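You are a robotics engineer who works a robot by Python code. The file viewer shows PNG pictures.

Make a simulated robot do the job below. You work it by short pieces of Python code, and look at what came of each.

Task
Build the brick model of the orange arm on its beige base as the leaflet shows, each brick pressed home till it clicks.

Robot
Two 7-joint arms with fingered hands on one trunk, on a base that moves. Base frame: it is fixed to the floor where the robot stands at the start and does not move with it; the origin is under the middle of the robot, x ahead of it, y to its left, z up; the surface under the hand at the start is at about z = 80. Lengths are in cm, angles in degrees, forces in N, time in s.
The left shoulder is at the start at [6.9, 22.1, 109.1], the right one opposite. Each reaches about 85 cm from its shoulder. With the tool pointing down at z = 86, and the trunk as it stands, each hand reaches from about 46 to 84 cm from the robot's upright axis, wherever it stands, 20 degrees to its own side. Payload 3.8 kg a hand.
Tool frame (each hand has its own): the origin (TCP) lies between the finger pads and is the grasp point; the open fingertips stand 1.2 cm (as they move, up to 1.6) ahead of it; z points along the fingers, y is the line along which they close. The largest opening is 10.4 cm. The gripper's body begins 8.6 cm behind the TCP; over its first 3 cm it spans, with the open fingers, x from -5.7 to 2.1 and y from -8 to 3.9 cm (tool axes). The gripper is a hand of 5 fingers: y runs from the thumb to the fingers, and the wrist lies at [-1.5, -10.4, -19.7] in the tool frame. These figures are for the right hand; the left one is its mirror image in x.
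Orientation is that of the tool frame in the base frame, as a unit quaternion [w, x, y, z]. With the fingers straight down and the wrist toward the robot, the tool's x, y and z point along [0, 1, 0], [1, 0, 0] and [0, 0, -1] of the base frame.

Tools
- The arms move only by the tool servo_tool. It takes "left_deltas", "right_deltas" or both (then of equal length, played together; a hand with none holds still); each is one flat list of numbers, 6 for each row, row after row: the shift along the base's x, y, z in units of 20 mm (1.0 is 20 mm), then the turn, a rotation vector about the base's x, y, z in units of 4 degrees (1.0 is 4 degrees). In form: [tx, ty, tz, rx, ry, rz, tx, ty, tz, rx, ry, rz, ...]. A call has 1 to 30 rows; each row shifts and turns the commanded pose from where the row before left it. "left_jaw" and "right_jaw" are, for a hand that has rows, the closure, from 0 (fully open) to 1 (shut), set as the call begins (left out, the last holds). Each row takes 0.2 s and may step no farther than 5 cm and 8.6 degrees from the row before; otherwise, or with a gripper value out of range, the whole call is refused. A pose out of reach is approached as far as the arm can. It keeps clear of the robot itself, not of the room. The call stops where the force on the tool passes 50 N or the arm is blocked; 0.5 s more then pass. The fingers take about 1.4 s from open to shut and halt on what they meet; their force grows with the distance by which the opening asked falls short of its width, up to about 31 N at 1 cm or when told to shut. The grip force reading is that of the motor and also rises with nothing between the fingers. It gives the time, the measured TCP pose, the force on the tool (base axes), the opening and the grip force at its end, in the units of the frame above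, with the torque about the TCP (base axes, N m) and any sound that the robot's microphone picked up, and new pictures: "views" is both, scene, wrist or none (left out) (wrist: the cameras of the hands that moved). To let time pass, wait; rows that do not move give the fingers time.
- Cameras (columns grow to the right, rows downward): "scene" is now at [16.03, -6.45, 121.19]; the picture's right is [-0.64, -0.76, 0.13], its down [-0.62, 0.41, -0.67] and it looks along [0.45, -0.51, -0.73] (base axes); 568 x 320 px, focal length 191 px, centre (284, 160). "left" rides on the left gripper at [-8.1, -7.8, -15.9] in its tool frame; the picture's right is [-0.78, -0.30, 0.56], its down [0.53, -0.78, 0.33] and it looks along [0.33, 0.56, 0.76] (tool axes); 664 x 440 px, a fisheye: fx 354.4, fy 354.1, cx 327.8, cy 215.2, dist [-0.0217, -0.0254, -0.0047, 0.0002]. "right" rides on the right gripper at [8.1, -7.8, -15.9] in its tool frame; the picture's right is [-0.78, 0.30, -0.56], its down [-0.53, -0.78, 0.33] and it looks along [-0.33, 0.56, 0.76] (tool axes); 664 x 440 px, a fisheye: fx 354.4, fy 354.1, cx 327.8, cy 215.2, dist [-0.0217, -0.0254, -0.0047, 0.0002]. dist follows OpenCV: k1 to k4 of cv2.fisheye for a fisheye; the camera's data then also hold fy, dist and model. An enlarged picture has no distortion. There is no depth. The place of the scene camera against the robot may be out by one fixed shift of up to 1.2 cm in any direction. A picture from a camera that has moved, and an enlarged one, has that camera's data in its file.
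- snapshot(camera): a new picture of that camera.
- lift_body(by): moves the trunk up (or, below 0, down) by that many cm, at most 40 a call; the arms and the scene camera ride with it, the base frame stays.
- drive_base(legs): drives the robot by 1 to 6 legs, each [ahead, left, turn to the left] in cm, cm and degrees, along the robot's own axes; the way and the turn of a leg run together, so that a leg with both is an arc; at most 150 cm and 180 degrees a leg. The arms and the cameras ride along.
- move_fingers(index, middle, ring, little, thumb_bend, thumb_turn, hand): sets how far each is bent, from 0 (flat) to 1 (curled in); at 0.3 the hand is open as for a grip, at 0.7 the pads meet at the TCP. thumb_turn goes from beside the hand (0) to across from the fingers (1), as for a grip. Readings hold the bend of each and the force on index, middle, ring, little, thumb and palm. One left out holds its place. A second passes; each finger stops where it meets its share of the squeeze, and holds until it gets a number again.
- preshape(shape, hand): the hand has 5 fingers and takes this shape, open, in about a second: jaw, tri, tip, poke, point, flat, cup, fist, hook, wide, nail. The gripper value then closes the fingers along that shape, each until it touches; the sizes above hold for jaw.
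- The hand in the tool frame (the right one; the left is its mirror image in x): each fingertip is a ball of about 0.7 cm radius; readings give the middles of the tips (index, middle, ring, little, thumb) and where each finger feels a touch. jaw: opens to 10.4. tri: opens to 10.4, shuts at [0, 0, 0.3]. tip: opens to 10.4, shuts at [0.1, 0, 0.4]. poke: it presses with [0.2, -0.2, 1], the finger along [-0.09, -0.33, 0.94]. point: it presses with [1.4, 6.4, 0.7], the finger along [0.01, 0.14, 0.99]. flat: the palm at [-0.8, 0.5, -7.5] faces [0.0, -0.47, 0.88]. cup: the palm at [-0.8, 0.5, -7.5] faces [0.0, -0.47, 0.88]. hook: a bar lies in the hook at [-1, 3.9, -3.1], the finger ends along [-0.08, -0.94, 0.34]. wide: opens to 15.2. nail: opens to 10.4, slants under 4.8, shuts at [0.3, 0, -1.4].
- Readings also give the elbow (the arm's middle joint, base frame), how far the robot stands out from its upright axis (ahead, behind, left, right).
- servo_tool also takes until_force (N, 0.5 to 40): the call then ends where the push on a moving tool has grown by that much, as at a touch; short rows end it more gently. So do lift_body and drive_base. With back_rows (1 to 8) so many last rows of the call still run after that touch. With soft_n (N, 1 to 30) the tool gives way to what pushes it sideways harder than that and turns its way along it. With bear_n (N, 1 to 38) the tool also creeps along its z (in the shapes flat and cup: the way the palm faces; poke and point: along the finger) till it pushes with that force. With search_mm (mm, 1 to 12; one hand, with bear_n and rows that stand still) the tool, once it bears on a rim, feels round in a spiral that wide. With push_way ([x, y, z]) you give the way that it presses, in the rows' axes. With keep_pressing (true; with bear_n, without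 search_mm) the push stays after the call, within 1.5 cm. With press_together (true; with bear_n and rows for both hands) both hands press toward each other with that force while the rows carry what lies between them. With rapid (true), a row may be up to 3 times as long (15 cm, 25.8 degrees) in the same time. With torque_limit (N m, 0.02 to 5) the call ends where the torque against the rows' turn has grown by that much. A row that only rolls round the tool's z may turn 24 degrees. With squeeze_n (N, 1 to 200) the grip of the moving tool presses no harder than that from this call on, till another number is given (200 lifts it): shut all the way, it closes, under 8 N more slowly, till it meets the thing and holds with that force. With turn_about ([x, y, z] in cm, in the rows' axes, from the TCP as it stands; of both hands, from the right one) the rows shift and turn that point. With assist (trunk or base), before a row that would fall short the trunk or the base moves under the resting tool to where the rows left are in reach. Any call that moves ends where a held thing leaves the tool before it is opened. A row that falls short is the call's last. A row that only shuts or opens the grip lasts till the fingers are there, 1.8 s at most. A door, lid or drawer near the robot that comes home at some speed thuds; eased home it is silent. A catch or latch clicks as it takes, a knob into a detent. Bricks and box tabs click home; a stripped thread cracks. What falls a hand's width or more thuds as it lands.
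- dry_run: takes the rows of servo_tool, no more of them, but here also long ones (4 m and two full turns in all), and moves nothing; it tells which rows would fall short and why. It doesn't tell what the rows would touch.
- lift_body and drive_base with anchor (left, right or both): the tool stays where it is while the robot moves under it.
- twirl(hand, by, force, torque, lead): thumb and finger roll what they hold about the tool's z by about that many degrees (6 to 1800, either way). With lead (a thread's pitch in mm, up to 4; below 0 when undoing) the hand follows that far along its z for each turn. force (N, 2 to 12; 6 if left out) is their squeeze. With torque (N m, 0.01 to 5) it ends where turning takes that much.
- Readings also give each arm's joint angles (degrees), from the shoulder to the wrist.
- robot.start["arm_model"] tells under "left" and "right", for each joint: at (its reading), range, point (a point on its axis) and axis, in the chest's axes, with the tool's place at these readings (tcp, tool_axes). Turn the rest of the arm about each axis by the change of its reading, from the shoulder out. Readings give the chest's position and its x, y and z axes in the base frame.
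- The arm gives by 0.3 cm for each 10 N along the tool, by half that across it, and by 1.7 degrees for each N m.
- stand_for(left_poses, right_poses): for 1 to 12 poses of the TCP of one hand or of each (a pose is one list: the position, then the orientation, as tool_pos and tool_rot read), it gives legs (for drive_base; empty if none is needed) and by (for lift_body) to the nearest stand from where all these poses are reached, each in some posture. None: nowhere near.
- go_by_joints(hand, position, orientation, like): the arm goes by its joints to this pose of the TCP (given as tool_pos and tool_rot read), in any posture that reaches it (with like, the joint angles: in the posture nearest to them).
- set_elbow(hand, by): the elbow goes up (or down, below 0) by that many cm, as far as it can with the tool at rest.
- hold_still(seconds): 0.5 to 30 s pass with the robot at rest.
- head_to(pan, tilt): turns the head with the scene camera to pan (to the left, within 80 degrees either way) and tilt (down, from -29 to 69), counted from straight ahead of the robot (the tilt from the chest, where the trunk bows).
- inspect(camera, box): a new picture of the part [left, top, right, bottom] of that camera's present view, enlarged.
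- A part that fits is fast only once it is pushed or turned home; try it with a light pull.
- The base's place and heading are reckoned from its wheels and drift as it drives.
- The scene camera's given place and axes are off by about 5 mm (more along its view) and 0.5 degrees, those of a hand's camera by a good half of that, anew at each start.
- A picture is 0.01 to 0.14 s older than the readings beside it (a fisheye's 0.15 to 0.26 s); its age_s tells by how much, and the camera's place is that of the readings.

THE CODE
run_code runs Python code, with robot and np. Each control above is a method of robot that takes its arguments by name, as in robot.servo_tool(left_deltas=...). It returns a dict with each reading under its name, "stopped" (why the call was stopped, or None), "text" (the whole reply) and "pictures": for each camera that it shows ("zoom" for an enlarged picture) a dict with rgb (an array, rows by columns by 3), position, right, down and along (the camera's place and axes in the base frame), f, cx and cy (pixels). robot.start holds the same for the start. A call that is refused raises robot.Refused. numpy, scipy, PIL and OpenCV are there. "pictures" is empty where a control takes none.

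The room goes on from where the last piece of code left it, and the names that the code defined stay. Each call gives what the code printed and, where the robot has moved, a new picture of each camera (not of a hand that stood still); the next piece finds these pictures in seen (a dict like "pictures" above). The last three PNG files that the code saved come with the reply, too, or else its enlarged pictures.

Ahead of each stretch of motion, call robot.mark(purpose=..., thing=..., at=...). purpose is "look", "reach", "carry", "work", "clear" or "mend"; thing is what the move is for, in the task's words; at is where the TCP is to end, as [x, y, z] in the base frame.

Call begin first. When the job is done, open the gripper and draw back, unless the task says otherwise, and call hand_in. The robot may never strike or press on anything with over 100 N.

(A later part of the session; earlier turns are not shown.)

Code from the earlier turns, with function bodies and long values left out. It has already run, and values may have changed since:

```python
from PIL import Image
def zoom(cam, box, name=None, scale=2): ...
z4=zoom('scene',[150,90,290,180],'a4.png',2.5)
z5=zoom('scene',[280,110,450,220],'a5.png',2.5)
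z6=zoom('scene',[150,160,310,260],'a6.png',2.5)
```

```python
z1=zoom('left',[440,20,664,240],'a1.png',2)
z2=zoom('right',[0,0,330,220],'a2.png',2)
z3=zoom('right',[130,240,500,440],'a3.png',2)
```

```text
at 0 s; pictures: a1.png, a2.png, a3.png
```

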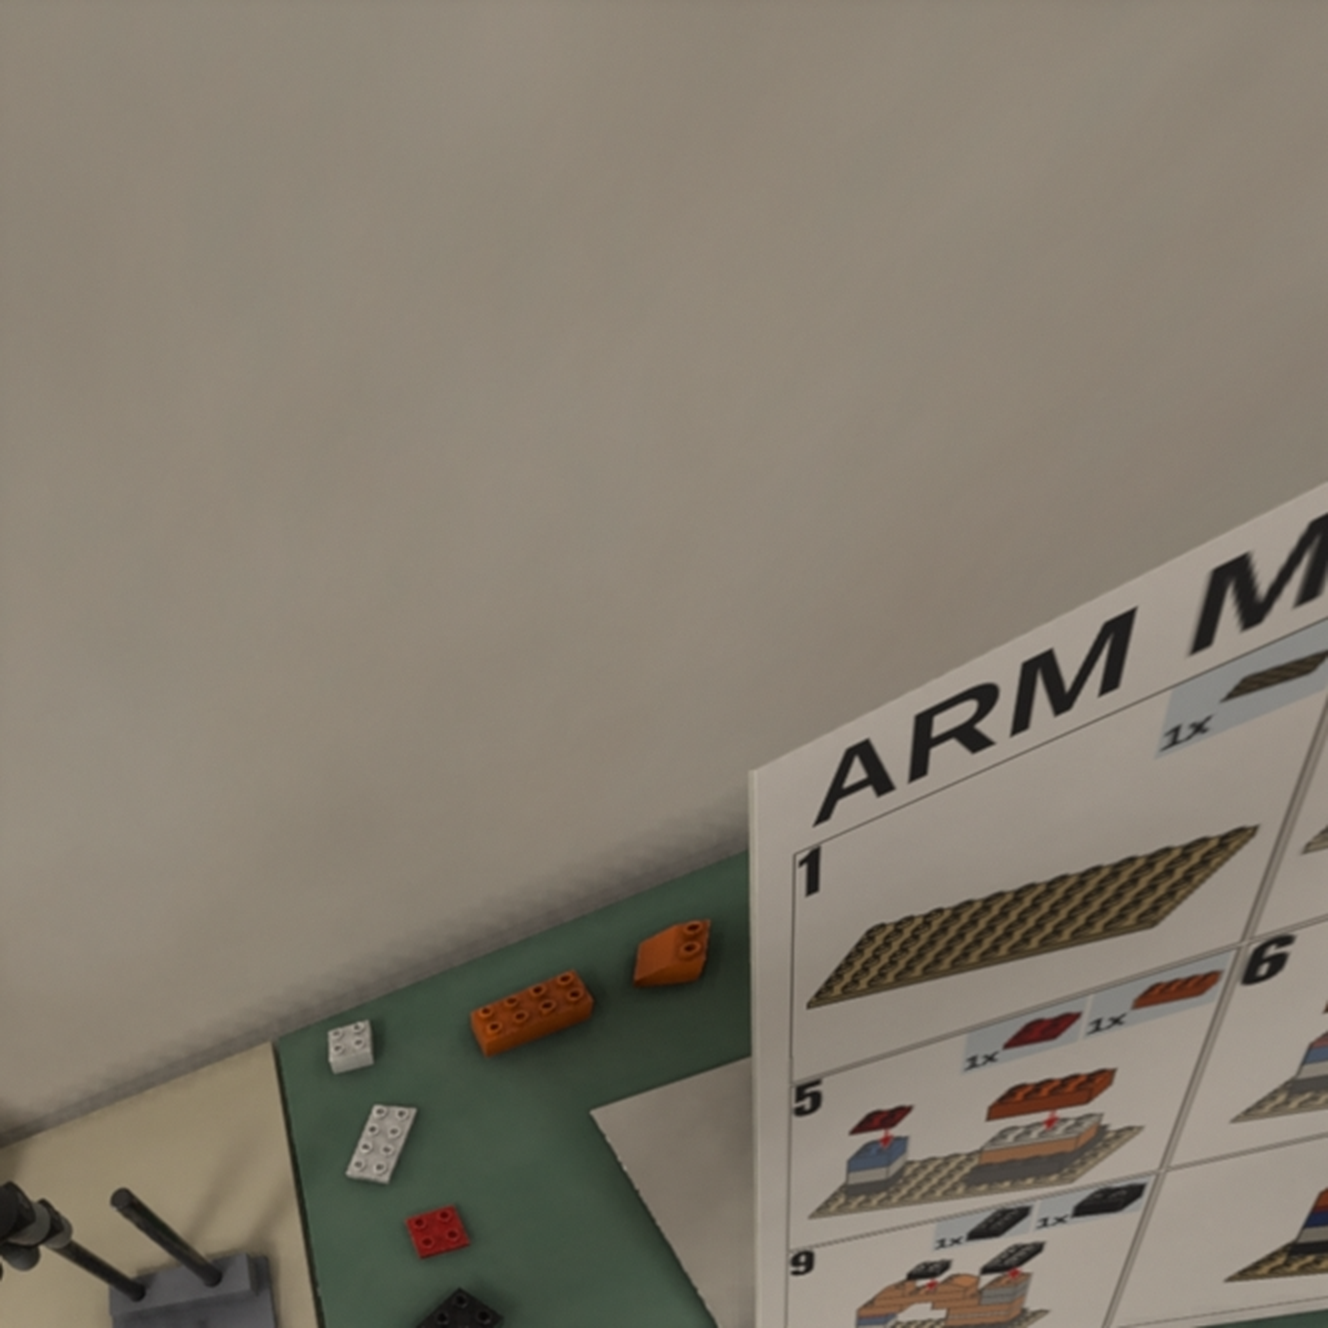

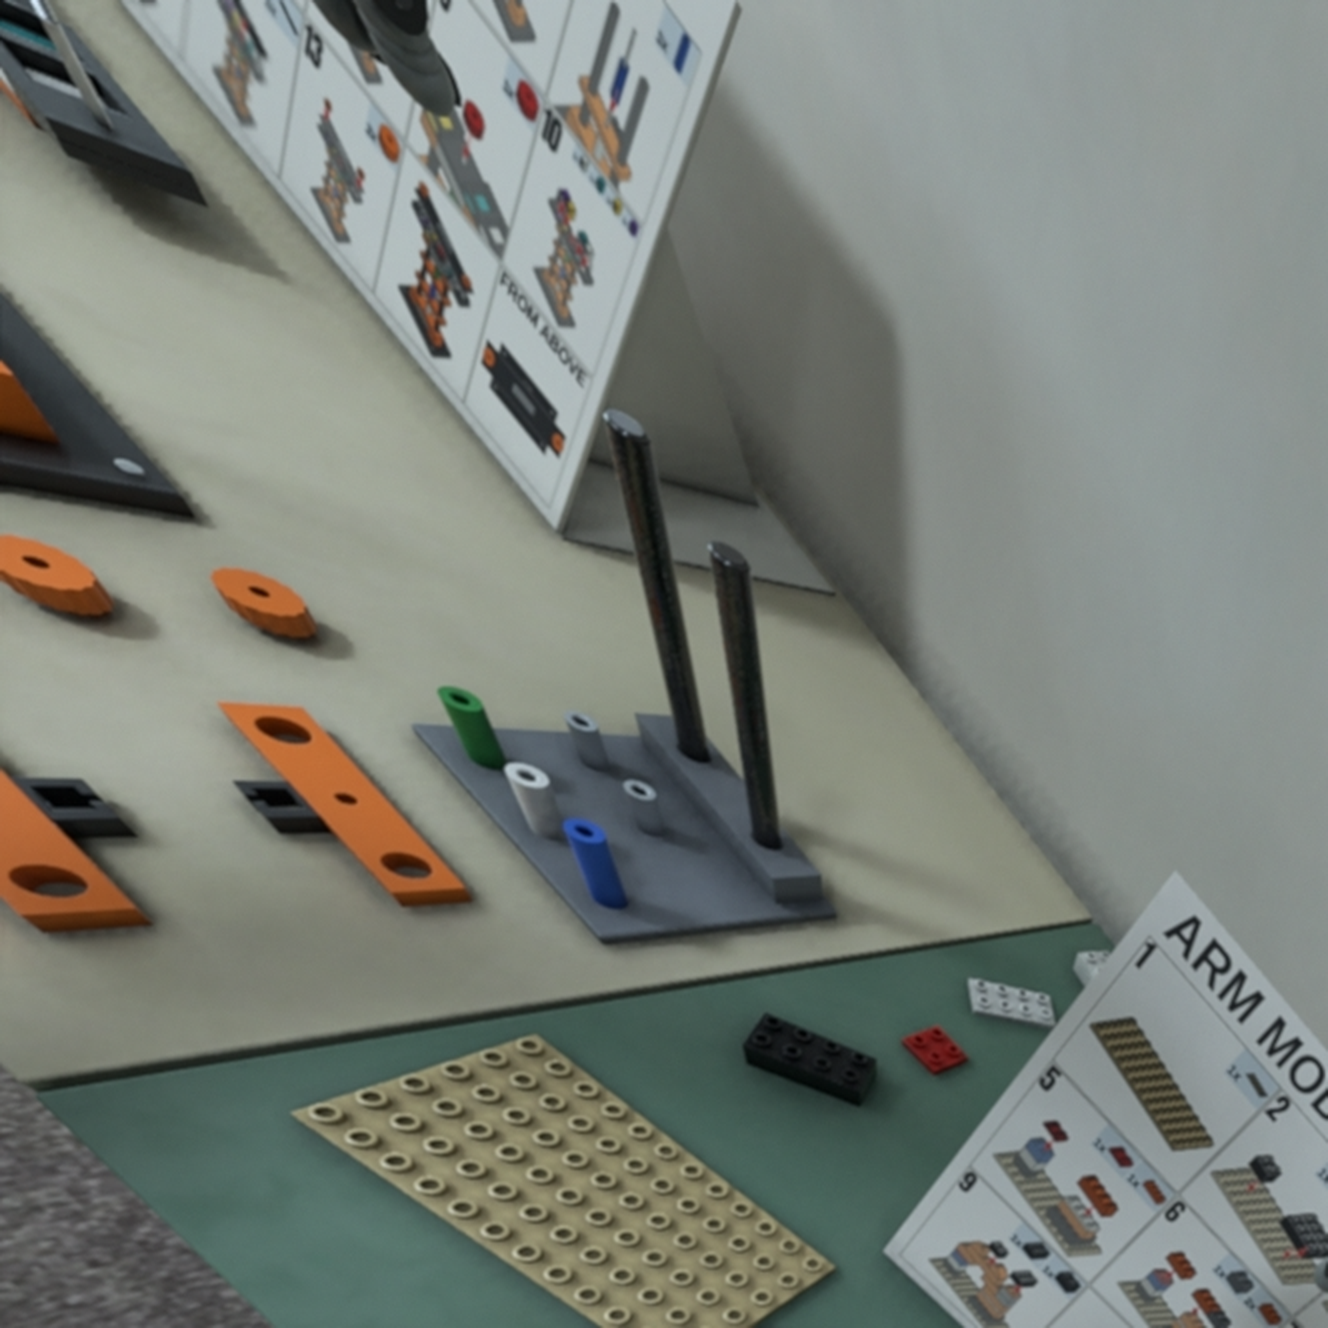

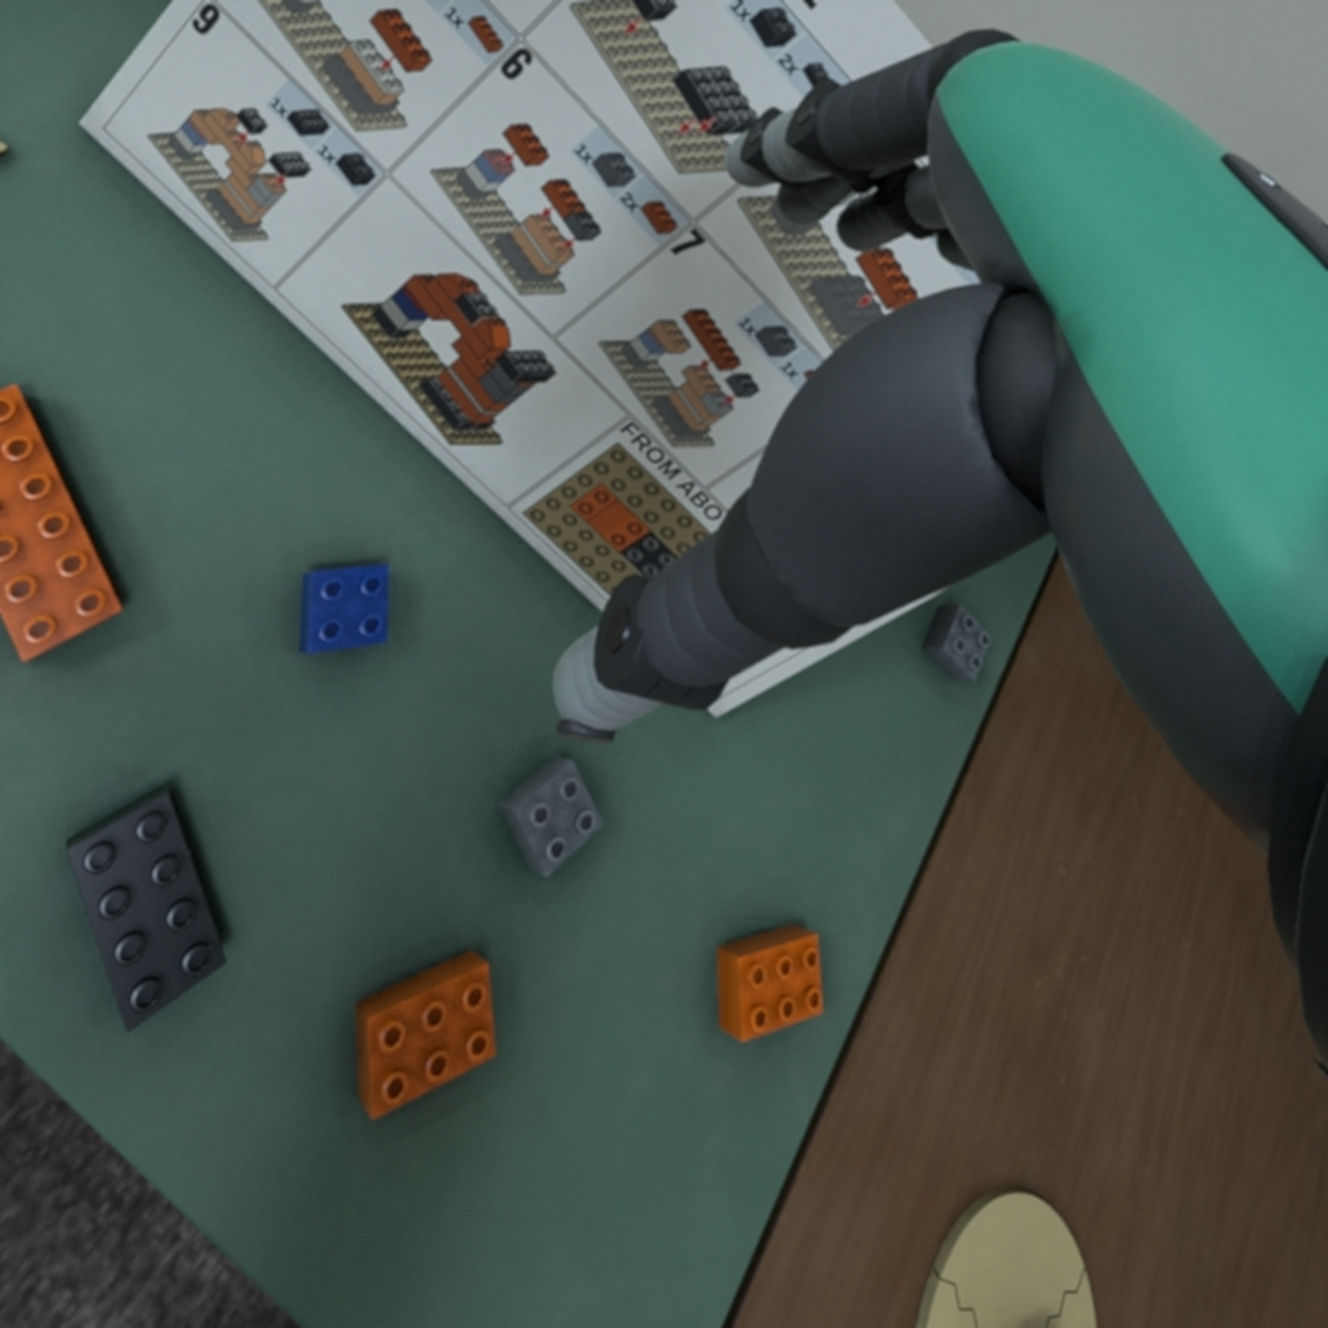

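```python
from scipy.spatial.transform import Rotation as Rot
from scipy.optimize import least_squares
np.set_printoptions(precision=2,suppress=True,linewidth=150)
def ray(p,u,v):
    if p.get('model')=='fisheye':
        K=np.array([[p['f'],0,p['cx']],[0,p['fy'],p['cy']],[0,0,1]])
        xd=(u-p['cx'])/p['f']; yd=(v-p['cy'])/p['fy']; rd=np.hypot(xd,yd); th=rd; k=p['dist']
        for i in range(20):
            f=th*(1+k[0]*th**2+k[1]*th**4+k[2]*th**6+k[3]*th**8)-rd
            df=1+3*k[0]*th**2+5*k[1]*th**4+7*k[2]*th**6+9*k[3]*th**8
            th-=f/df
        s=np.sin(th)/max(rd,1e-9)
        c=np.array([xd*s,yd*s,np.cos(th)])
    else:
        c=np.array([(u-p['cx'])/p['f'],(v-p['cy'])/p['f'],1.])
    d=c[0]*p['right']+c[1]*p['down']+c[2]*p['along']
    return np.array(p['position'],float),d/np.linalg.norm(d)
def onz(p,u,v,z):
    o,d=ray(p,u,v); return o+d*(z-o[2])/d[2]
def proj(p,X):
    X=np.atleast_2d(X)-p['position']
    c=np.stack([X@p['right'],X@p['down'],X@p['along']],1)
    if p.get('model')=='fisheye':
        r=np.hypot(c[:,0],c[:,1]); th=np.arctan2(r,c[:,2]); k=p['dist']
        rd=th*(1+k[0]*th**2+k[1]*th**4+k[2]*th**6+k[3]*th**8)
        return np.stack([p['cx']+p['f']*rd*c[:,0]/r,p['cy']+p['fy']*rd*c[:,1]/r],1)
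    return np.stack([p['cx']+p['f']*c[:,0]/c[:,2],p['cy']+p['f']*c[:,1]/c[:,2]],1)
def tri(rays):
    A=np.zeros((3,3));b=np.zeros(3)
    for o,d in rays:
        M=np.eye(3)-np.outer(d,d);A+=M;b+=M@o
    X=np.linalg.solve(A,b)
    return X,[round(float(np.linalg.norm(np.cross(X-o,d))),2) for o,d in rays]
S0=robot.start['pictures']['scene'];L0=robot.start['pictures']['left'];R0=robot.start['pictures']['right']
print('plate corners')
for (u,v) in [(215,380),(877,152),(1002,397),(279,708)]:
    print(onz(z6,u/2.5,v/2.5,80.5))
print(tri([ray(z6,215/2.5,380/2.5),ray(z2,535/2,1035/2),ray(L0,494,347)]))
print(tri([ray(z6,877/2.5,152/2.5),ray(z2,835/2,1267/2),ray(L0,625,292)]))
print(tri([ray(z6,279/2.5,708/2.5),ray(z2,291/2,1112/2),ray(L0,506,415)]))
print('leaflet TL',tri([ray(S0,229.5,42.5),ray(z2,1175/2,872/2),ray(z1,752/2,770/2)]))
print('leaflet BL',tri([ray(z4,972/2.5,718/2.5),ray(z2,885/2,1252/2)]))
print('leaflet BR',onz(z5,714/2.5,232/2.5,80))
print('leaflet foot',onz(z4,812/2.5,336/2.5,80),onz(z1,590/2,1110/2,80),onz(z1,750/2,1058/2,80))
for n,(u,v,z) in dict(white=(410,135,82),o24=(740,160,82),wpl=(435,325,81),red=(512,478,81),blk=(470,640,82)).items():
    print(n,onz(z4,u/2.5,v/2.5,z))
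for n,(u,v,z) in dict(o26=(310,596,82),blue=(503,410,82),blk=(715,632,82),gray=(765,352,82),o23=(912,500,82),o23b=(980,272,82),gray2=(742,15,82)).items():
    print(n,onz(z5,u/2.5,v/2.5,z))
print('slope',onz(z1,675/2,945/2,82))
print('table corners',onz(S0,167,103,80),onz(S0,153,288,80),onz(z3,1055/2,555/2,80),onz(z3,725/2,1325/2,80),onz(z3,0,1040/2,80),onz(z3,150,1325/2,80),onz(z1,745/2,853/2,80))
print('rods',tri([ray(S0,38,92),ray(z2,625/2,422/2),ray(L0,312,187)]),tri([ray(S0,88,90),ray(z2,728/2,552/2),ray(L0,360,178)]))
```

```text
plate corners
[44.61 -4.51 80.5 ]
[ 40.95 -23.42  80.5 ]
[ 31.57 -21.49  80.5 ]
[35.23 -2.72 80.5 ]
(array([45.59, -4.47, 79.95]), [0.48, 0.51, 0.49])
(array([ 41.8 , -23.46,  80.3 ]), [0.64, 0.56, 0.36])
(array([36.21, -2.53, 79.71]), [0.56, 0.57, 0.45])
leaflet TL (array([ 58.58, -28.69, 106.59]), [0.6, 0.28, 0.38])
leaflet BL (array([ 44.21, -24.68,  80.21]), [0.5, 0.5])
leaflet BR [ 32.13 -65.76  80.  ]
leaflet foot [ 62.3  -30.04  80.  ] [ 63.08 -30.02  80.  ] [ 60.82 -37.51  80.  ]
white [ 78.1  -22.17  82.  ]
o24 [ 70.92 -31.99  82.  ]
wpl [ 68.14 -18.8   81.  ]
red [ 59.61 -17.75  81.  ]
blk [ 52.82 -13.73  82.  ]
o26 [ 28.47 -32.57  82.  ]
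blue [ 30.04 -45.3   82.  ]
blk [ 18.88 -43.56  82.  ]
gray [ 25.54 -57.92  82.  ]
o23 [ 17.46 -55.82  82.  ]
o23b [ 22.34 -72.18  82.  ]
gray2 [ 41.23 -81.21  82.  ]
slope [ 69.22 -39.49  82.  ]
table corners [ 85.47 -17.99  80.  ] [31.45  2.55 80.  ] [ 52.61 -89.85  80.  ] [ 12.03 -74.21  80.  ] [ 15.64 -41.48  80.  ] [ 10.31 -55.47  80.  ] [ 73.48 -47.43  80.  ]
rods (array([68.07,  3.77, 98.57]), [0.81, 0.7, 1.33]) (array([65.35, -2.48, 98.68]), [0.42, 0.41, 0.52])
at 0 s; pictures: none, as the robot has not moved
```

```python
import time
print([m for m in dir(robot) if not m.startswith('_')])
T0=np.array([31.45,2.55]); th=np.radians(-20); TA=np.array([np.cos(th),np.sin(th)]); TR=np.array([np.sin(th),-np.cos(th)])
def t2b(a,r,z=80): 
    p=T0+a*TA+r*TR; return np.array([p[0],p[1],z])
def b2t(p): 
    d=np.array(p[:2])-T0; return np.array([d@TA,d@TR])
RD=np.array([[0,1,0],[1,0,0],[0,0,-1.]]).T
def Rz(d): return Rot.from_euler('z',d,degrees=True).as_matrix()
def Ry(d): return Rot.from_euler('y',d,degrees=True).as_matrix()
def Rx(d): return Rot.from_euler('x',d,degrees=True).as_matrix()
def down(yaw): return Rz(yaw)@RD
def q2R(q): return Rot.from_quat([q[1],q[2],q[3],q[0]]).as_matrix()
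def R2q(R):
    q=Rot.from_matrix(R).as_quat(); return [float(q[3]),float(q[0]),float(q[1]),float(q[2])]
def pose(p,R): return [float(x) for x in p]+R2q(R)
for h in ['left','right']:
  for nm,p,yaw in [('plate',[38,-13,82],-11),('plate90',[38,-13,82],79),('plate-90',[38,-13,82],-101),('behind',t2b(50,40,81),-20),('behind',t2b(50,40,81),70),('white',[78,-22,81],-20)]:
    r=robot.stand_for(**{h+'_poses':[pose(p,down(yaw))]})
    print(h,nm,yaw,r['text'])
```

```text
['Refused', 'start']
left plate -11 legs: []
by: 0.0
left plate90 79 legs: [[0.0, -7.5, 0.0]]
by: 0.0
left plate-90 -101 legs: []
by: 0.0
left behind -20 legs: [[7.5, -30.0, 0.0], [0.0, 0.0, -30.0]]
by: 0.0
left behind 70 legs: [[0.0, -37.5, 0.0], [0.0, 0.0, -60.0]]
by: 0.0
left white -20 legs: [[7.5, -30.0, 0.0], [0.0, 0.0, -15.0]]
by: 0.0
right plate -11 legs: []
by: 10.0
right plate90 79 legs: []
by: 0.0
right plate-90 -101 legs: []
by: 0.0
right behind -20 legs: [[0.0, -7.5, 0.0]]
by: -10.0
right behind 70 legs: [[7.5, -22.5, 0.0], [0.0, 0.0, 15.0]]
by: 0.0
right white -20 legs: [[0.0, 0.0, 30.0]]
by: -10.0
at 0 s; pictures: scene
```

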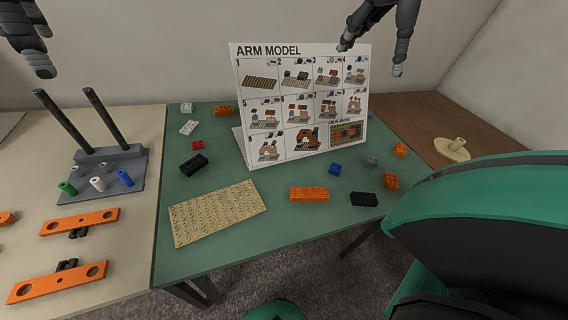

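```python
AM=robot.start['arm_model']
def rodr(ax,ang):
    x,y,z=ax; c=np.cos(ang); s=np.sin(ang); C=1-c
    return np.array([[c+x*x*C,x*y*C-z*s,x*z*C+y*s],[y*x*C+z*s,c+y*y*C,y*z*C-x*s],[z*x*C-y*s,z*y*C+x*s,c+z*z*C]])
AMn={h:dict(at=np.array(AM[h]['at']),pt=np.array(AM[h]['point']),ax=np.array([np.array(a)/np.linalg.norm(a) for a in AM[h]['axis']]),tcp=np.array(AM[h]['tcp']),R=np.array(AM[h]['tool_axes']).T,rng=np.array(AM[h]['range'])) for h in AM}
def fk(h,q,chest=None):
    m=AMn[h]; R=np.eye(3); t=np.zeros(3); pts=[]; axs=[]
    for i in range(7):
        pts.append(R@m['pt'][i]+t); axs.append(R@m['ax'][i])
        Ri=rodr(m['ax'][i],np.radians(q[i]-m['at'][i])); ti=m['pt'][i]-Ri@m['pt'][i]
        t=R@ti+t; R=R@Ri
    p=R@m['tcp']+t; Rt=R@m['R']; pts=np.array(pts); axs=np.array(axs)
    if chest is not None:
        cp,cR=chest; p=cR@p+cp; Rt=cR@Rt; pts=pts@cR.T+cp; axs=axs@cR.T
    return p,Rt,pts,axs
def chest_of(r): return np.array(r['chest position']),np.array(r['chest axes']).T
C0=chest_of(robot.start)
for h in ['left','right']:
    p,R,pts,axs=fk(h,robot.start[h+'_joint angles'],C0); print(p,pts)
    p,R,pts,axs=fk(h,[0,0,0,0,0,0,0]); print('zero',p,R,pts,axs)
def ik(h,p,R,chest,q0,it=60,margin=3):
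    m=AMn[h]; q=np.array(q0,float); lo=m['rng'][:,0]+margin; hi=m['rng'][:,1]-margin
    for k in range(it):
        pp,RR,pts,axs=fk(h,q,chest)
        e=np.r_[p-pp,20*Rot.from_matrix(R@RR.T).as_rotvec()]
        if np.linalg.norm(e)<0.02: break
        J=np.vstack([np.cross(axs,pp-pts).T,20*axs.T])
        free=np.ones(7,bool)
        for _ in range(3):
            Jf=J*free
            dq=np.degrees(Jf.T@np.linalg.solve(Jf@Jf.T+1.0*np.eye(6),e))
            bad=((q<=lo+1e-6)&(dq<0))|((q>=hi-1e-6)&(dq>0))
            if not bad.any(): break
            free&=~bad
        s=np.abs(dq).max()
        if s>20: dq*=20/s
        q=np.clip(q+dq,lo,hi)
    return q,np.linalg.norm(e)
r=robot.dry_run(right_deltas=[0,0,-5,0,0,0]); print(r['text'],r.keys())
```

```text
[ 51.4   -2.13 110.74] [[  6.97  15.2  109.08]
 [  6.97  22.1  109.08]
 [ 15.55  23.88 109.24]
 [ 36.02  25.66 111.31]
 [ 39.6   17.49 117.59]
 [ 40.98  -0.65 130.48]
 [ 44.28  -0.64 126.08]]
zero [  0.48  20.6  -84.02] [[ 0.   0.8 -0.6]
 [ 1.  -0.   0. ]
 [-0.  -0.6 -0.8]] [[  3.97  15.22   0.02]
 [  3.97  22.12   0.02]
 [  3.98  22.12  -8.74]
 [  6.94  22.11 -29.19]
 [  3.99  22.11 -39.68]
 [  3.99  22.11 -61.98]
 [  4.    22.1  -67.48]] [[ 0. -1.  0.]
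 [ 1.  0.  0.]
 [-0.  0.  1.]
 [-0. -1.  0.]
 [-0.  0.  1.]
 [-0. -1.  0.]
 [-0.  0.  1.]]
[ 35.07 -43.4  110.32] [[  6.97 -15.22 109.08]
 [  6.97 -22.12 109.08]
 [  2.09 -28.71 112.15]
 [ -6.98 -45.16 120.74]
 [  3.   -46.76 124.83]
 [ 24.6  -44.91 130.04]
 [ 27.92 -44.91 125.65]]
zero [  0.44 -20.62 -84.02] [[-0.   0.8 -0.6]
 [ 1.  -0.  -0. ]
 [-0.  -0.6 -0.8]] [[  3.97 -15.2    0.02]
 [  3.97 -22.1    0.02]
 [  3.98 -22.1   -8.74]
 [  6.93 -22.11 -29.18]
 [  3.96 -22.11 -39.68]
 [  3.96 -22.11 -61.98]
 [  3.97 -22.11 -67.48]] [[ 0. -1.  0.]
 [-1. -0. -0.]
 [ 0. -0. -1.]
 [ 0. -1.  0.]
 [ 0. -0. -1.]
 [ 0. -1.  0.]
 [ 0. -0. -1.]]
every row is in reach
right fingertips at the last pose, as now bent (base frame): [[40.8, -42.8, 100.1], [40.9, -44.5, 100.0], [40.9, -46.2, 100.4], [40.7, -47.7, 102.2], [29.1, -43.4, 100.2]] dict_keys(['stopped', 'text', 'every row is in reach', 'right fingertips at the last pose, as now bent (base frame)', 'pictures'])
at 0 s; pictures: scene
```

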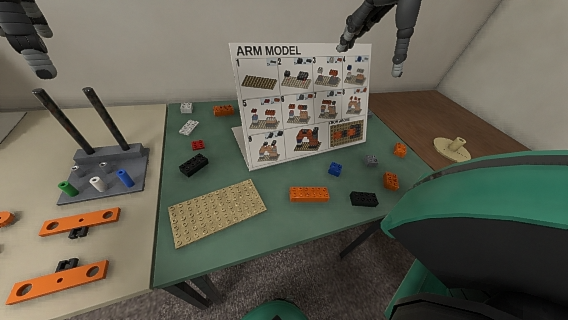

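```python
robot.mark(purpose='look',thing='table legs and the base plate',at=robot.start['right_tool_pos'])
r=robot.head_to(pan=-15,tilt=60); print(r['text'])
S1=r['pictures']['scene']
Image.fromarray(S1['rgb']).resize((1420,800),Image.LANCZOS).save('a1.png')
print({k:v for k,v in S1.items() if k!='rgb'})
```

```text
time: 1.3
left_tool_pos: [51.37, -2.1, 110.71]
left_tool_rot: [-0.001, 0.708, 0.706, 0.0]
left_ft_force: [-1.1, 0.4, -0.9]
left_torque: [0.0, 0.0, 0.01]
left_gripper_width: 10.35
left_grip_force: 0.1
left_shape: jaw
left_bend: [0.3, 0.3, 0.3, 0.3, 0.3, 0.97]
left_finger forces: [0.0, 0.0, 0.0, 0.1, 0.0, 0.0]
left_fingertips: [[-0.61, 5.79, 0.29], [1.09, 5.99, 0.32], [2.76, 5.97, -0.01], [4.32, 5.76, -1.94], [-0.03, -5.93, 0.22]]
left_joint angles: [102.9, 11.7, -54.6, 95.4, 53.6, -115.2, 64.0]
left_elbow: [35.93, 25.86, 111.38]
right_tool_pos: [34.96, -43.42, 110.32]
right_tool_rot: [0.0, 0.707, 0.707, 0.0]
right_ft_force: [0.0, 0.3, 0.3]
right_torque: [-0.01, 0.01, -0.05]
right_gripper_width: 10.39
right_grip_force: 0.1
right_shape: jaw
right_bend: [0.3, 0.3, 0.3, 0.3, 0.3, 0.97]
right_finger forces: [0.0, 0.1, 0.0, 0.0, 0.1, 0.1]
right_fingertips: [[0.55, 5.78, 0.23], [-1.13, 5.89, 0.45], [-2.87, 5.9, 0.01], [-4.38, 5.71, -1.9], [0.08, -5.91, 0.17]]
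right_joint angles: [69.8, 131.2, -33.4, 121.4, 121.5, -66.6, 5.1]
right_elbow: [-7.34, -44.97, 120.79]
trunk travel left (down, up): [-17.5, 28.1]
robot x, y, heading: [-0.21, 0.11, -0.1]
stands out: [59.0, 32.2, 32.6, 51.9]
chest position: [3.07, -0.02, 109.89]
chest axes: [[0.9785, 0.0, -0.2061], [0.0, 1.0, 0.0001], [0.2061, -0.0001, 0.9785]]
head pan, tilt: [-15.1, 59.9]
{'position': array([ 15.11,  -1.95, 118.01]), 'right': array([-0.25, -0.97,  0.05]), 'down': array([-0.92,  0.22, -0.32]), 'along': array([ 0.29, -0.13, -0.95]), 'f': 190.8, 'cx': 284.0, 'cy': 160.0, 'age_s': 0.112}
at 1 s; pictures: scene, a1.png
```

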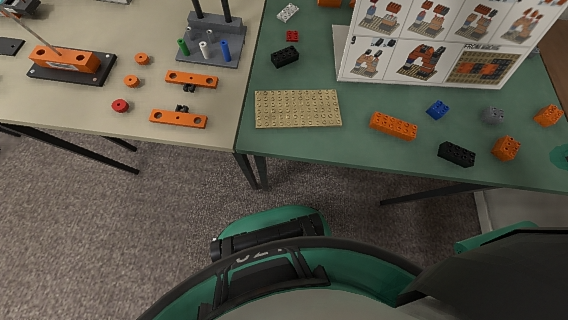

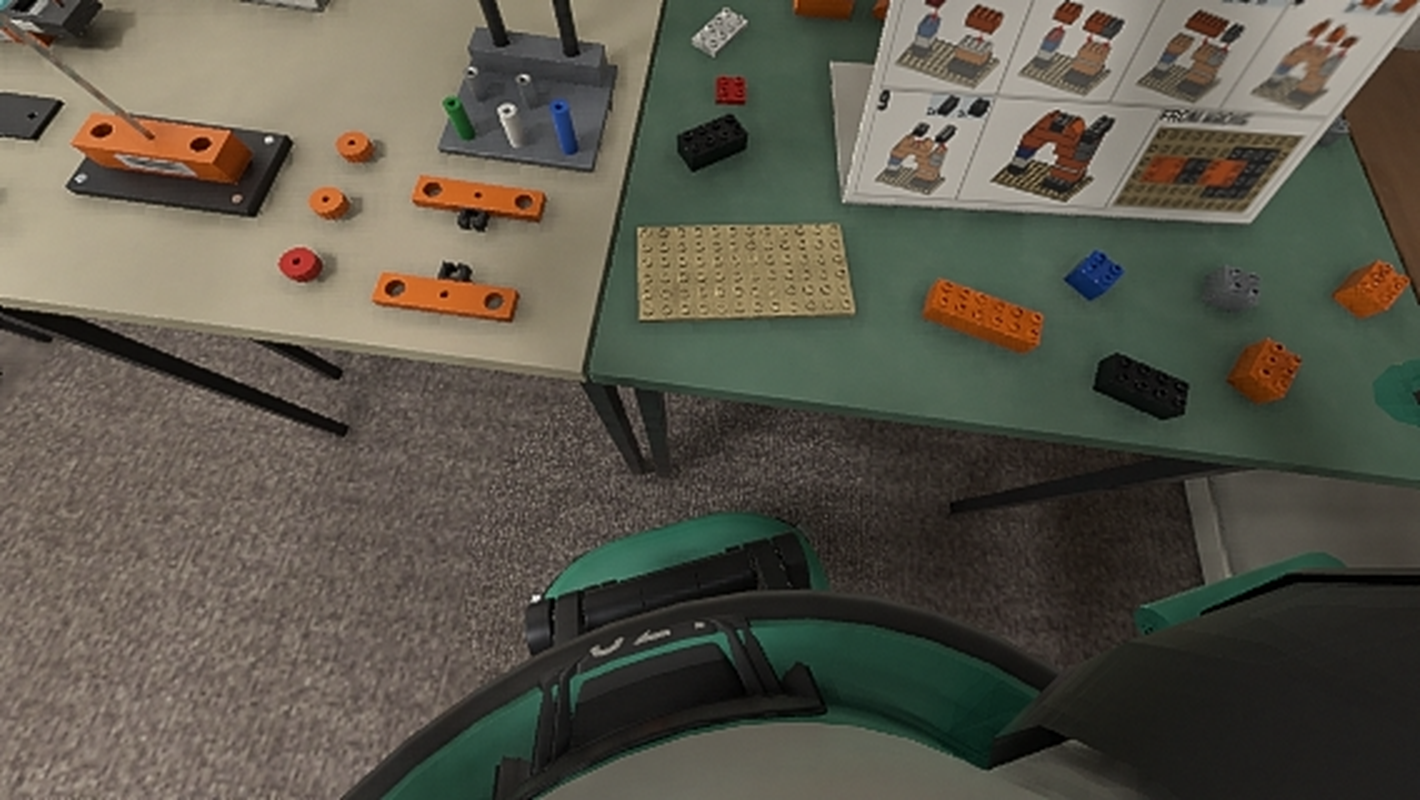

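```python
for n,(u,v,z) in dict(legL=(660,474,0),legL2=(640,472,0),legR=(952,508,0),base20=(730,512,20),base30=(730,512,30),kneeL=(528,603,50),kneeR=(800,533,50),kneeL2=(528,603,35),kneeR2=(800,533,35),wall=(1185,480,8),wall2=(1205,580,8),corner=(590,375,80),edge=(1400,470,80),chest=(850,592,105)).items():
    p=onz(S1,u/2.5,v/2.5,z); print(n,p,b2t(p))
zp=zoom('scene',[245,75,355,140],'a1.png',2.5)
zq=zoom('scene',[490,30,568,200],'a2.png',2)
zr=zoom('scene',[180,170,380,280],'a3.png',2)
```

```text
legL [36.17 -1.23  0.  ] [5.73 1.94]
legL2 [37.86  3.42  0.  ] [ 5.73 -3.01]
legR [ 10.05 -69.68   0.  ] [ 4.59 75.19]
base20 [ 21.66 -13.27  20.  ] [-3.79 18.22]
base30 [ 20.99 -12.12  30.  ] [-4.81 17.36]
kneeL [15.11 18.67 50.  ] [-20.87  -9.56]
kneeR [ 14.46 -18.5   50.  ] [-8.76 25.59]
kneeL2 [15.11 23.21 35.  ] [-22.42 -13.83]
kneeR2 [ 14.32 -22.15  35.  ] [-7.65 29.07]
wall [   2.02 -124.42    8.  ] [ 15.77 129.37]
wall2 [ -19.31 -115.89    8.  ] [ -7.19 128.66]
corner [31.52  2.13 80.  ] [0.21 0.38]
edge [  6.48 -63.94  80.  ] [-0.72 71.02]
chest [ 13.26  -5.92 105.  ] [-14.19  14.18]
at 1 s; pictures: a1.png, a2.png, a3.png
```

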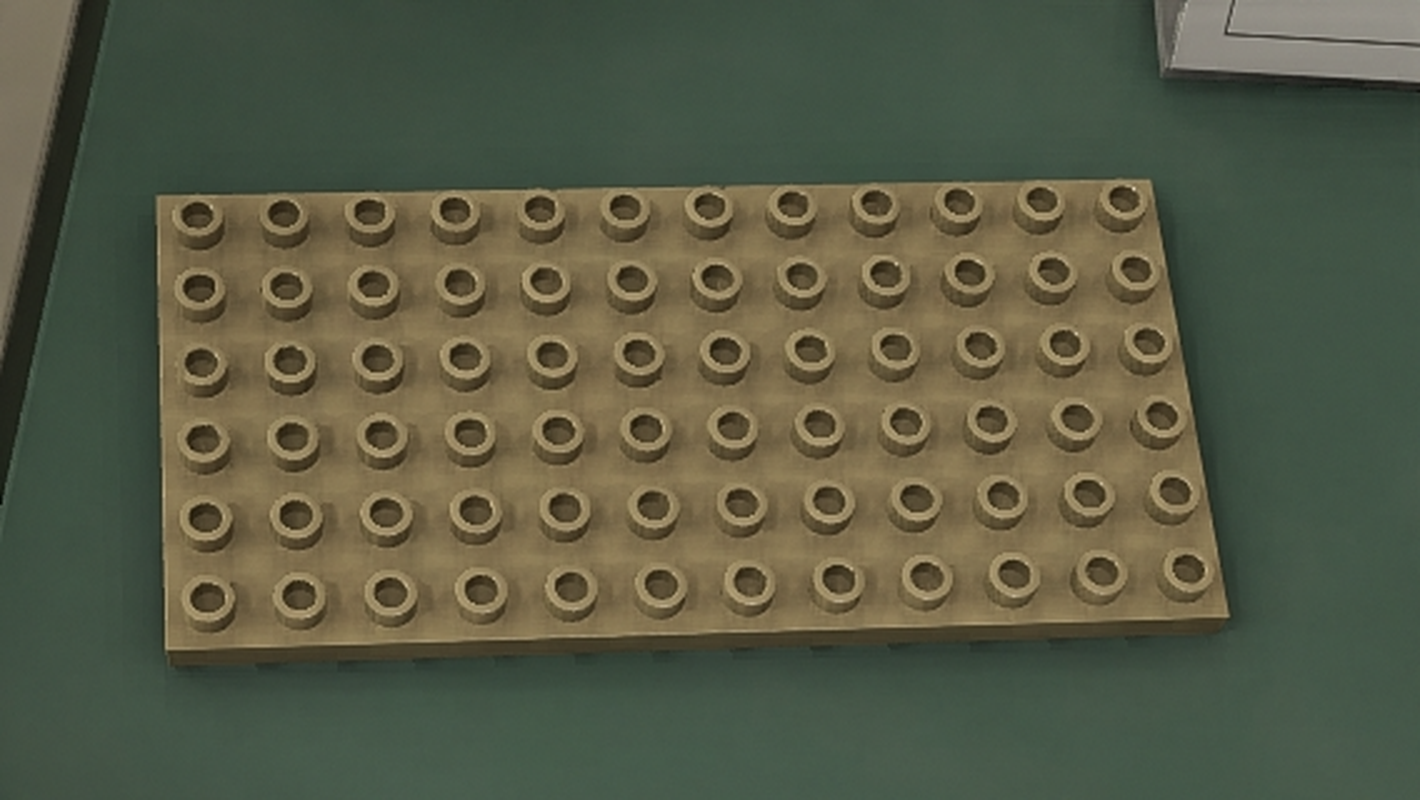

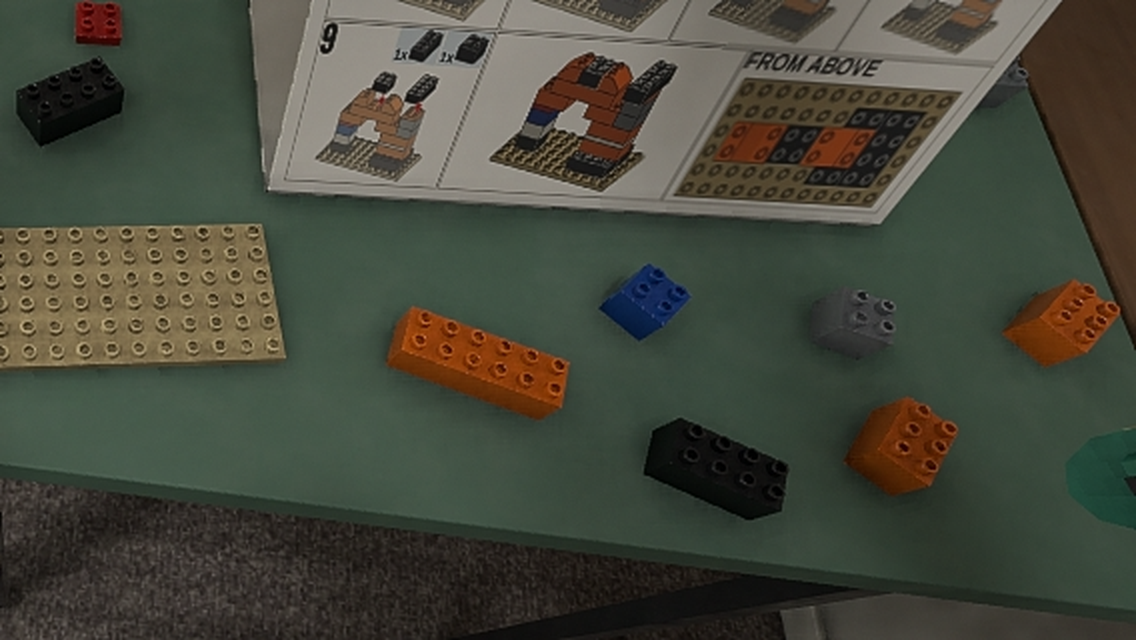

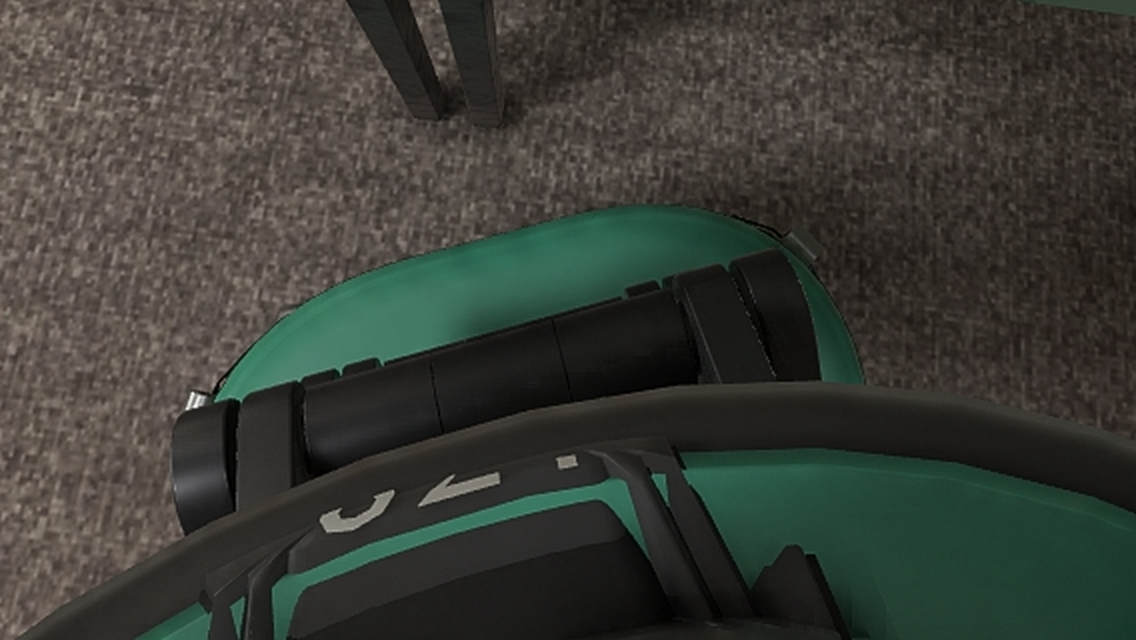

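```python
st=dict(robot.start); st.update({k:v for k,v in r.items()}) if 'left_tool_pos' in r else None
def upd(r):
    for k,v in r.items():
        if k not in('text','pictures'): st[k]=v
    return r
def P(h): return np.array(st[h+'_tool_pos'],float)
def RR(h): return q2R(st[h+'_tool_rot'])
def brief(r,h=None):
    hs=[h] if h else ['left','right']
    known=set(robot.start.keys())
    for h in hs:
        R=q2R(r[h+'_tool_rot']); e=Rot.from_matrix(R@RD.T).as_euler('ZYX',degrees=True)
        print(h,'pos',r[h+'_tool_pos'],'ypr',e,'F',r[h+'_ft_force'],'T',r[h+'_torque'],'w',r[h+'_gripper_width'],'g',r[h+'_grip_force'],'ff',r[h+'_finger forces'],'q',r[h+'_joint angles'],'elb',r[h+'_elbow'])
    print(' t',r['time'],'stopped',r['stopped'],'base',r['robot x, y, heading'],'chest',r['chest position'],{k:v for k,v in r.items() if k not in known})
def path_poses(p0,R0,wps,step=3.5,astep=7.0,blend=2.0,n=None,ease=True):
    # wps: list of (p,R); smooth, corner-blended path sampled to rows
    Ps=[np.array(p0,float)]+[np.array(w[0],float) for w in wps]; Rs=[R0]+[w[1] for w in wps]
    dp=[];dr=[]
    for i in range(len(wps)):
        rv=Rot.from_matrix(Rs[i+1]@Rs[i].T).as_rotvec()
        c=max(np.linalg.norm(Ps[i+1]-Ps[i])/step,np.degrees(np.linalg.norm(rv))/astep,1e-3)
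        m=max(1,int(round(c*40)))
        dp+= [(Ps[i+1]-Ps[i])/m]*m; dr+=[rv/m]*m
    pp=np.vstack([Ps[0],Ps[0]+np.cumsum(dp,0)]); qs=[Rot.from_matrix(R0)]
    for d in dr: qs.append(Rot.from_rotvec(d)*qs[-1])
    qq=np.array([q.as_quat() for q in qs])
    for i in range(1,len(qq)):
        if qq[i]@qq[i-1]<0: qq[i]*=-1
    w=max(1,int(40*blend/step)) if ease else 1
    w2=w
    X=np.hstack([pp,qq]); X=np.vstack([np.repeat(X[:1],w2,0),X,np.repeat(X[-1:],w2,0)])
    k=np.ones(w2+1)/(w2+1); X=np.stack([np.convolve(X[:,j],k,'valid') for j in range(7)],1)
    N=n or max(1,int(np.ceil((len(X)-1)/40)))
    idx=np.linspace(0,len(X)-1,N+1)[1:]
    out=[]
    for s in idx:
        i=min(int(s),len(X)-2); f=s-i; x=X[i]*(1-f)+X[i+1]*f
        out.append((x[:3],Rot.from_quat(x[3:]/np.linalg.norm(x[3:])).as_matrix()))
    out[-1]=(Ps[-1],Rs[-1])
    return out
def rows_of(p0,R0,poses):
    rows=[];p,R=np.array(p0,float),R0
    for p1,R1 in poses:
        rows.append(np.r_[(p1-p)/2,np.degrees(Rot.from_matrix(R1@R.T).as_rotvec())/4]); p,R=p1,R1
    return np.array(rows)
def flat(rows): return [float(round(x,5)) for x in np.array(rows).ravel()]
def plan(h,wps,**kw): return rows_of(P(h),RR(h),path_poses(P(h),RR(h),wps,**kw))
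def dry(h,wps,**kw):
    rows=plan(h,wps,**kw)
    if len(rows)>30: rows=plan(h,wps,**{**kw,'n':30})
    r=robot.dry_run(**{h+'_deltas':flat(rows)}); print(len(rows),'rows:',r['text'].split('fingertips at')[0]); return r
def go(h,wps,jaw=None,views='none',step=3.5,astep=7.0,blend=2.0,n=None,quiet=False,**kw):
    rows=plan(h,wps,step=step,astep=astep,blend=blend,n=n)
    for i in range(0,len(rows),30):
        a={h+'_deltas':flat(rows[i:i+30])}
        if jaw is not None and i==0: a[h+'_jaw']=float(jaw)
        r=upd(robot.servo_tool(views=views if i+30>=len(rows) else 'none',**a,**kw))
        if r['stopped']: break
    if not quiet: brief(r,h)
    return r
tp=t2b(43,50,115)
dry('right',[(tp,down(-20))])
print(tp,ik('right',tp,down(-20),C0,st['right_joint angles']))
```

```text
8 rows: every row is in reach
right 
[ 54.76 -59.14 115.  ] (array([ -6.71, 124.91,  19.7 ,  57.48, 117.55, -68.09,   3.4 ]), np.float64(0.0014753667946687048))
at 1 s; pictures: scene
```

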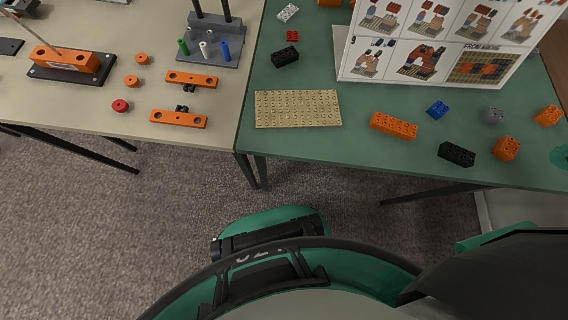

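```python
robot.mark(purpose='look',thing='bricks hidden behind the leaflet',at=[float(x) for x in tp])
r=go('right',[(tp,down(-20))],views='wrist')
R1=r['pictures']['right']
Image.fromarray(R1['rgb']).resize((1328,880),Image.LANCZOS).save('a1.png')
```

```text
right pos [54.66, -59.21, 115.07] ypr [-19.79   0.09   0.07] F [-0.1, -0.9, 0.1] T [-0.01, -0.02, 0.02] w 10.38 g 0.0 ff [0.0, 0.0, 0.1, 0.0, 0.1, 0.0] q [-5.8, 126.9, 15.2, 57.4, 121.8, -66.4, 2.1] elb [15.06, -44.96, 125.58]
 t 3.6 stopped None base [-0.21, 0.11, -0.1] chest [2.89, -0.0, 109.98] {"right joints allow a turn about the tool's z of": [80.0, -30.0]}
at 4 s; pictures: scene, right, a1.png
```

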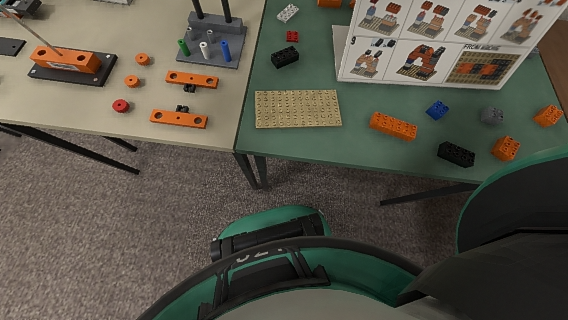

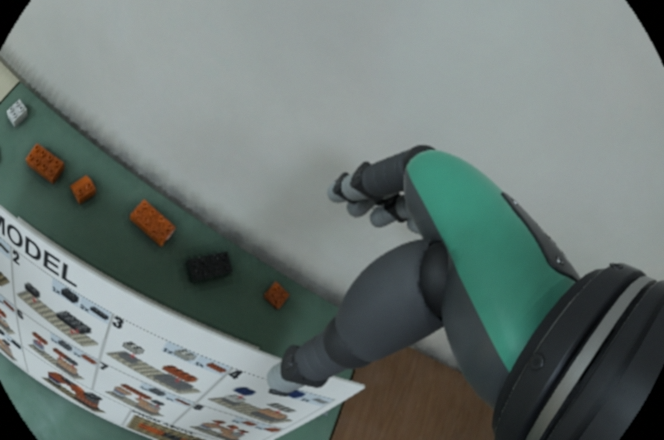

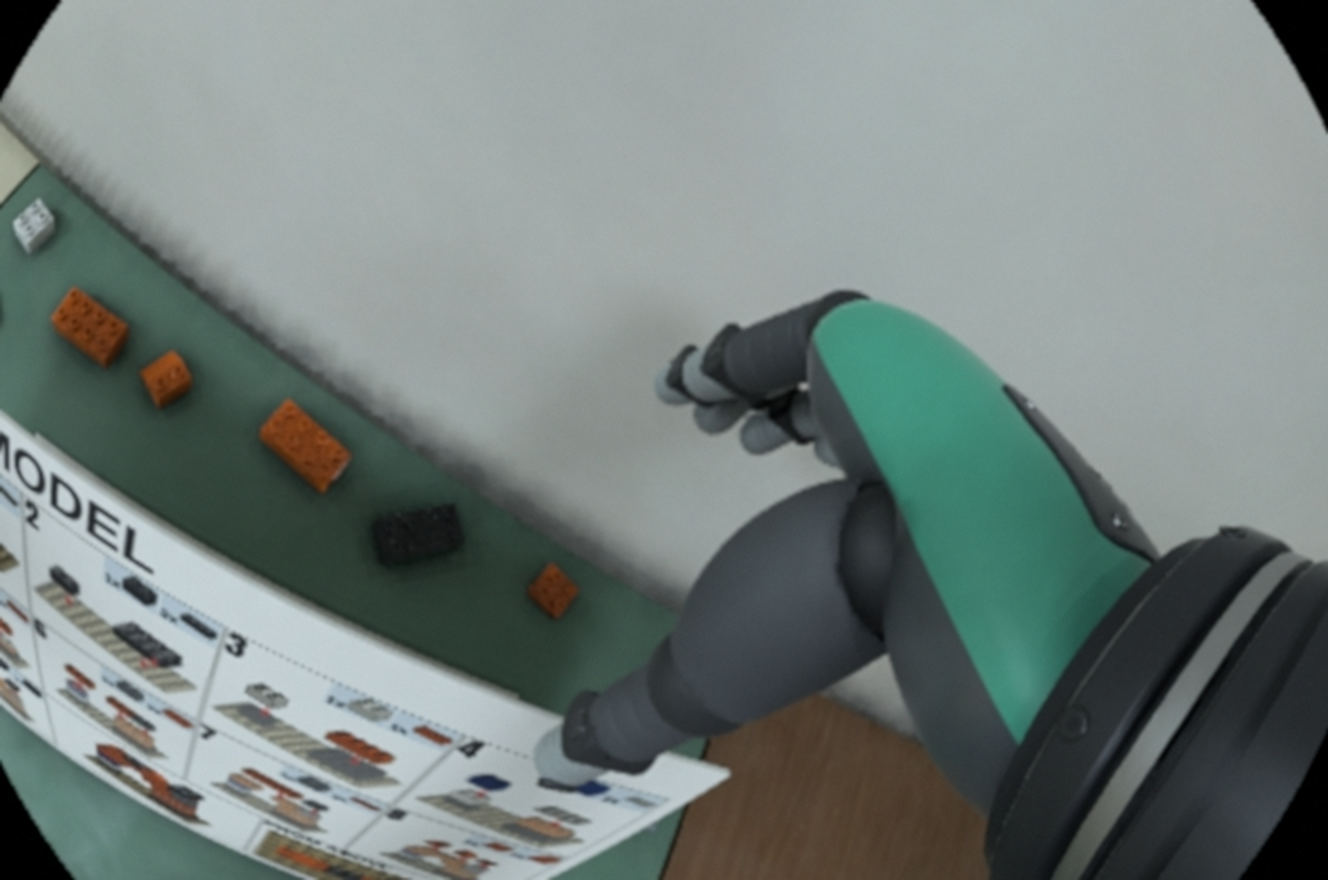

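```python
zb1=zoom('right',[10,120,190,260],'a1.png',1.7)
zb2=zoom('right',[170,220,400,420],'a2.png',1.7)
zb3=zoom('left',[470,70,664,200],'a3.png',1.7)
for n,(u,v,z) in dict(white=(35,222,82),o24=(90,322,82),slope=(168,375,81.5),o24b=(305,443,82),blk=(418,533,82),opl=(553,590,80.8),footL=(38,433,80.3),footR=(518,693,80.3),TR=(730,773,106.6),back1=(40,163,80),back2=(680,607,80),right=(710,740,80),right2=(662,878,80),brown=(825,695,80),top1=(0,408,106.6),top2=(300,630,106.6)).items():
    p=onz(R1,u/2,v/2,z); print(n,p,b2t(p))
print(R1['position'],b2t(R1['position']))
p,e=tri([ray(R1,365,386.5),ray(S0,372,43.5)]); print(p,e,b2t(p))
```

```text
white [ 78.79 -22.27  82.  ] [52.98  7.13]
o24 [ 71.93 -32.01  82.  ] [49.86 18.63]
slope [ 69.89 -39.85  81.5 ] [50.62 26.69]
o24b [ 67.45 -51.49  82.  ] [52.31 38.47]
blk [ 62.8  -60.87  82.  ] [51.16 48.88]
opl [ 60.6  -72.53  80.8 ] [53.07 60.58]
footL [ 63.23 -29.98  80.3 ] [40.99 19.7 ]
footR [ 52.21 -70.21  80.3 ] [44.39 61.28]
TR [ 47.93 -68.98 106.6 ] [39.95 61.58]
back1 [ 85.88 -17.87  80.  ] [58.13  0.58]
back2 [ 60.82 -85.37  80.  ] [57.67 72.58]
right [ 48.81 -88.78  80.  ] [47.55 79.88]
right2 [ 36.24 -83.84  80.  ] [34.04 79.54]
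brown [  53.   -103.86   80.  ] [56.65 92.62]
top1 [ 56.75 -37.72 106.6 ] [37.54 29.19]
top2 [ 52.19 -51.02 106.6 ] [37.82 43.25]
[ 50.04 -48.89 130.75] [35.06 41.98]
[ 47.35 -69.98 106.09] [0.68, 0.68] [39.75 62.72]
at 4 s; pictures: a1.png, a2.png, a3.png
```

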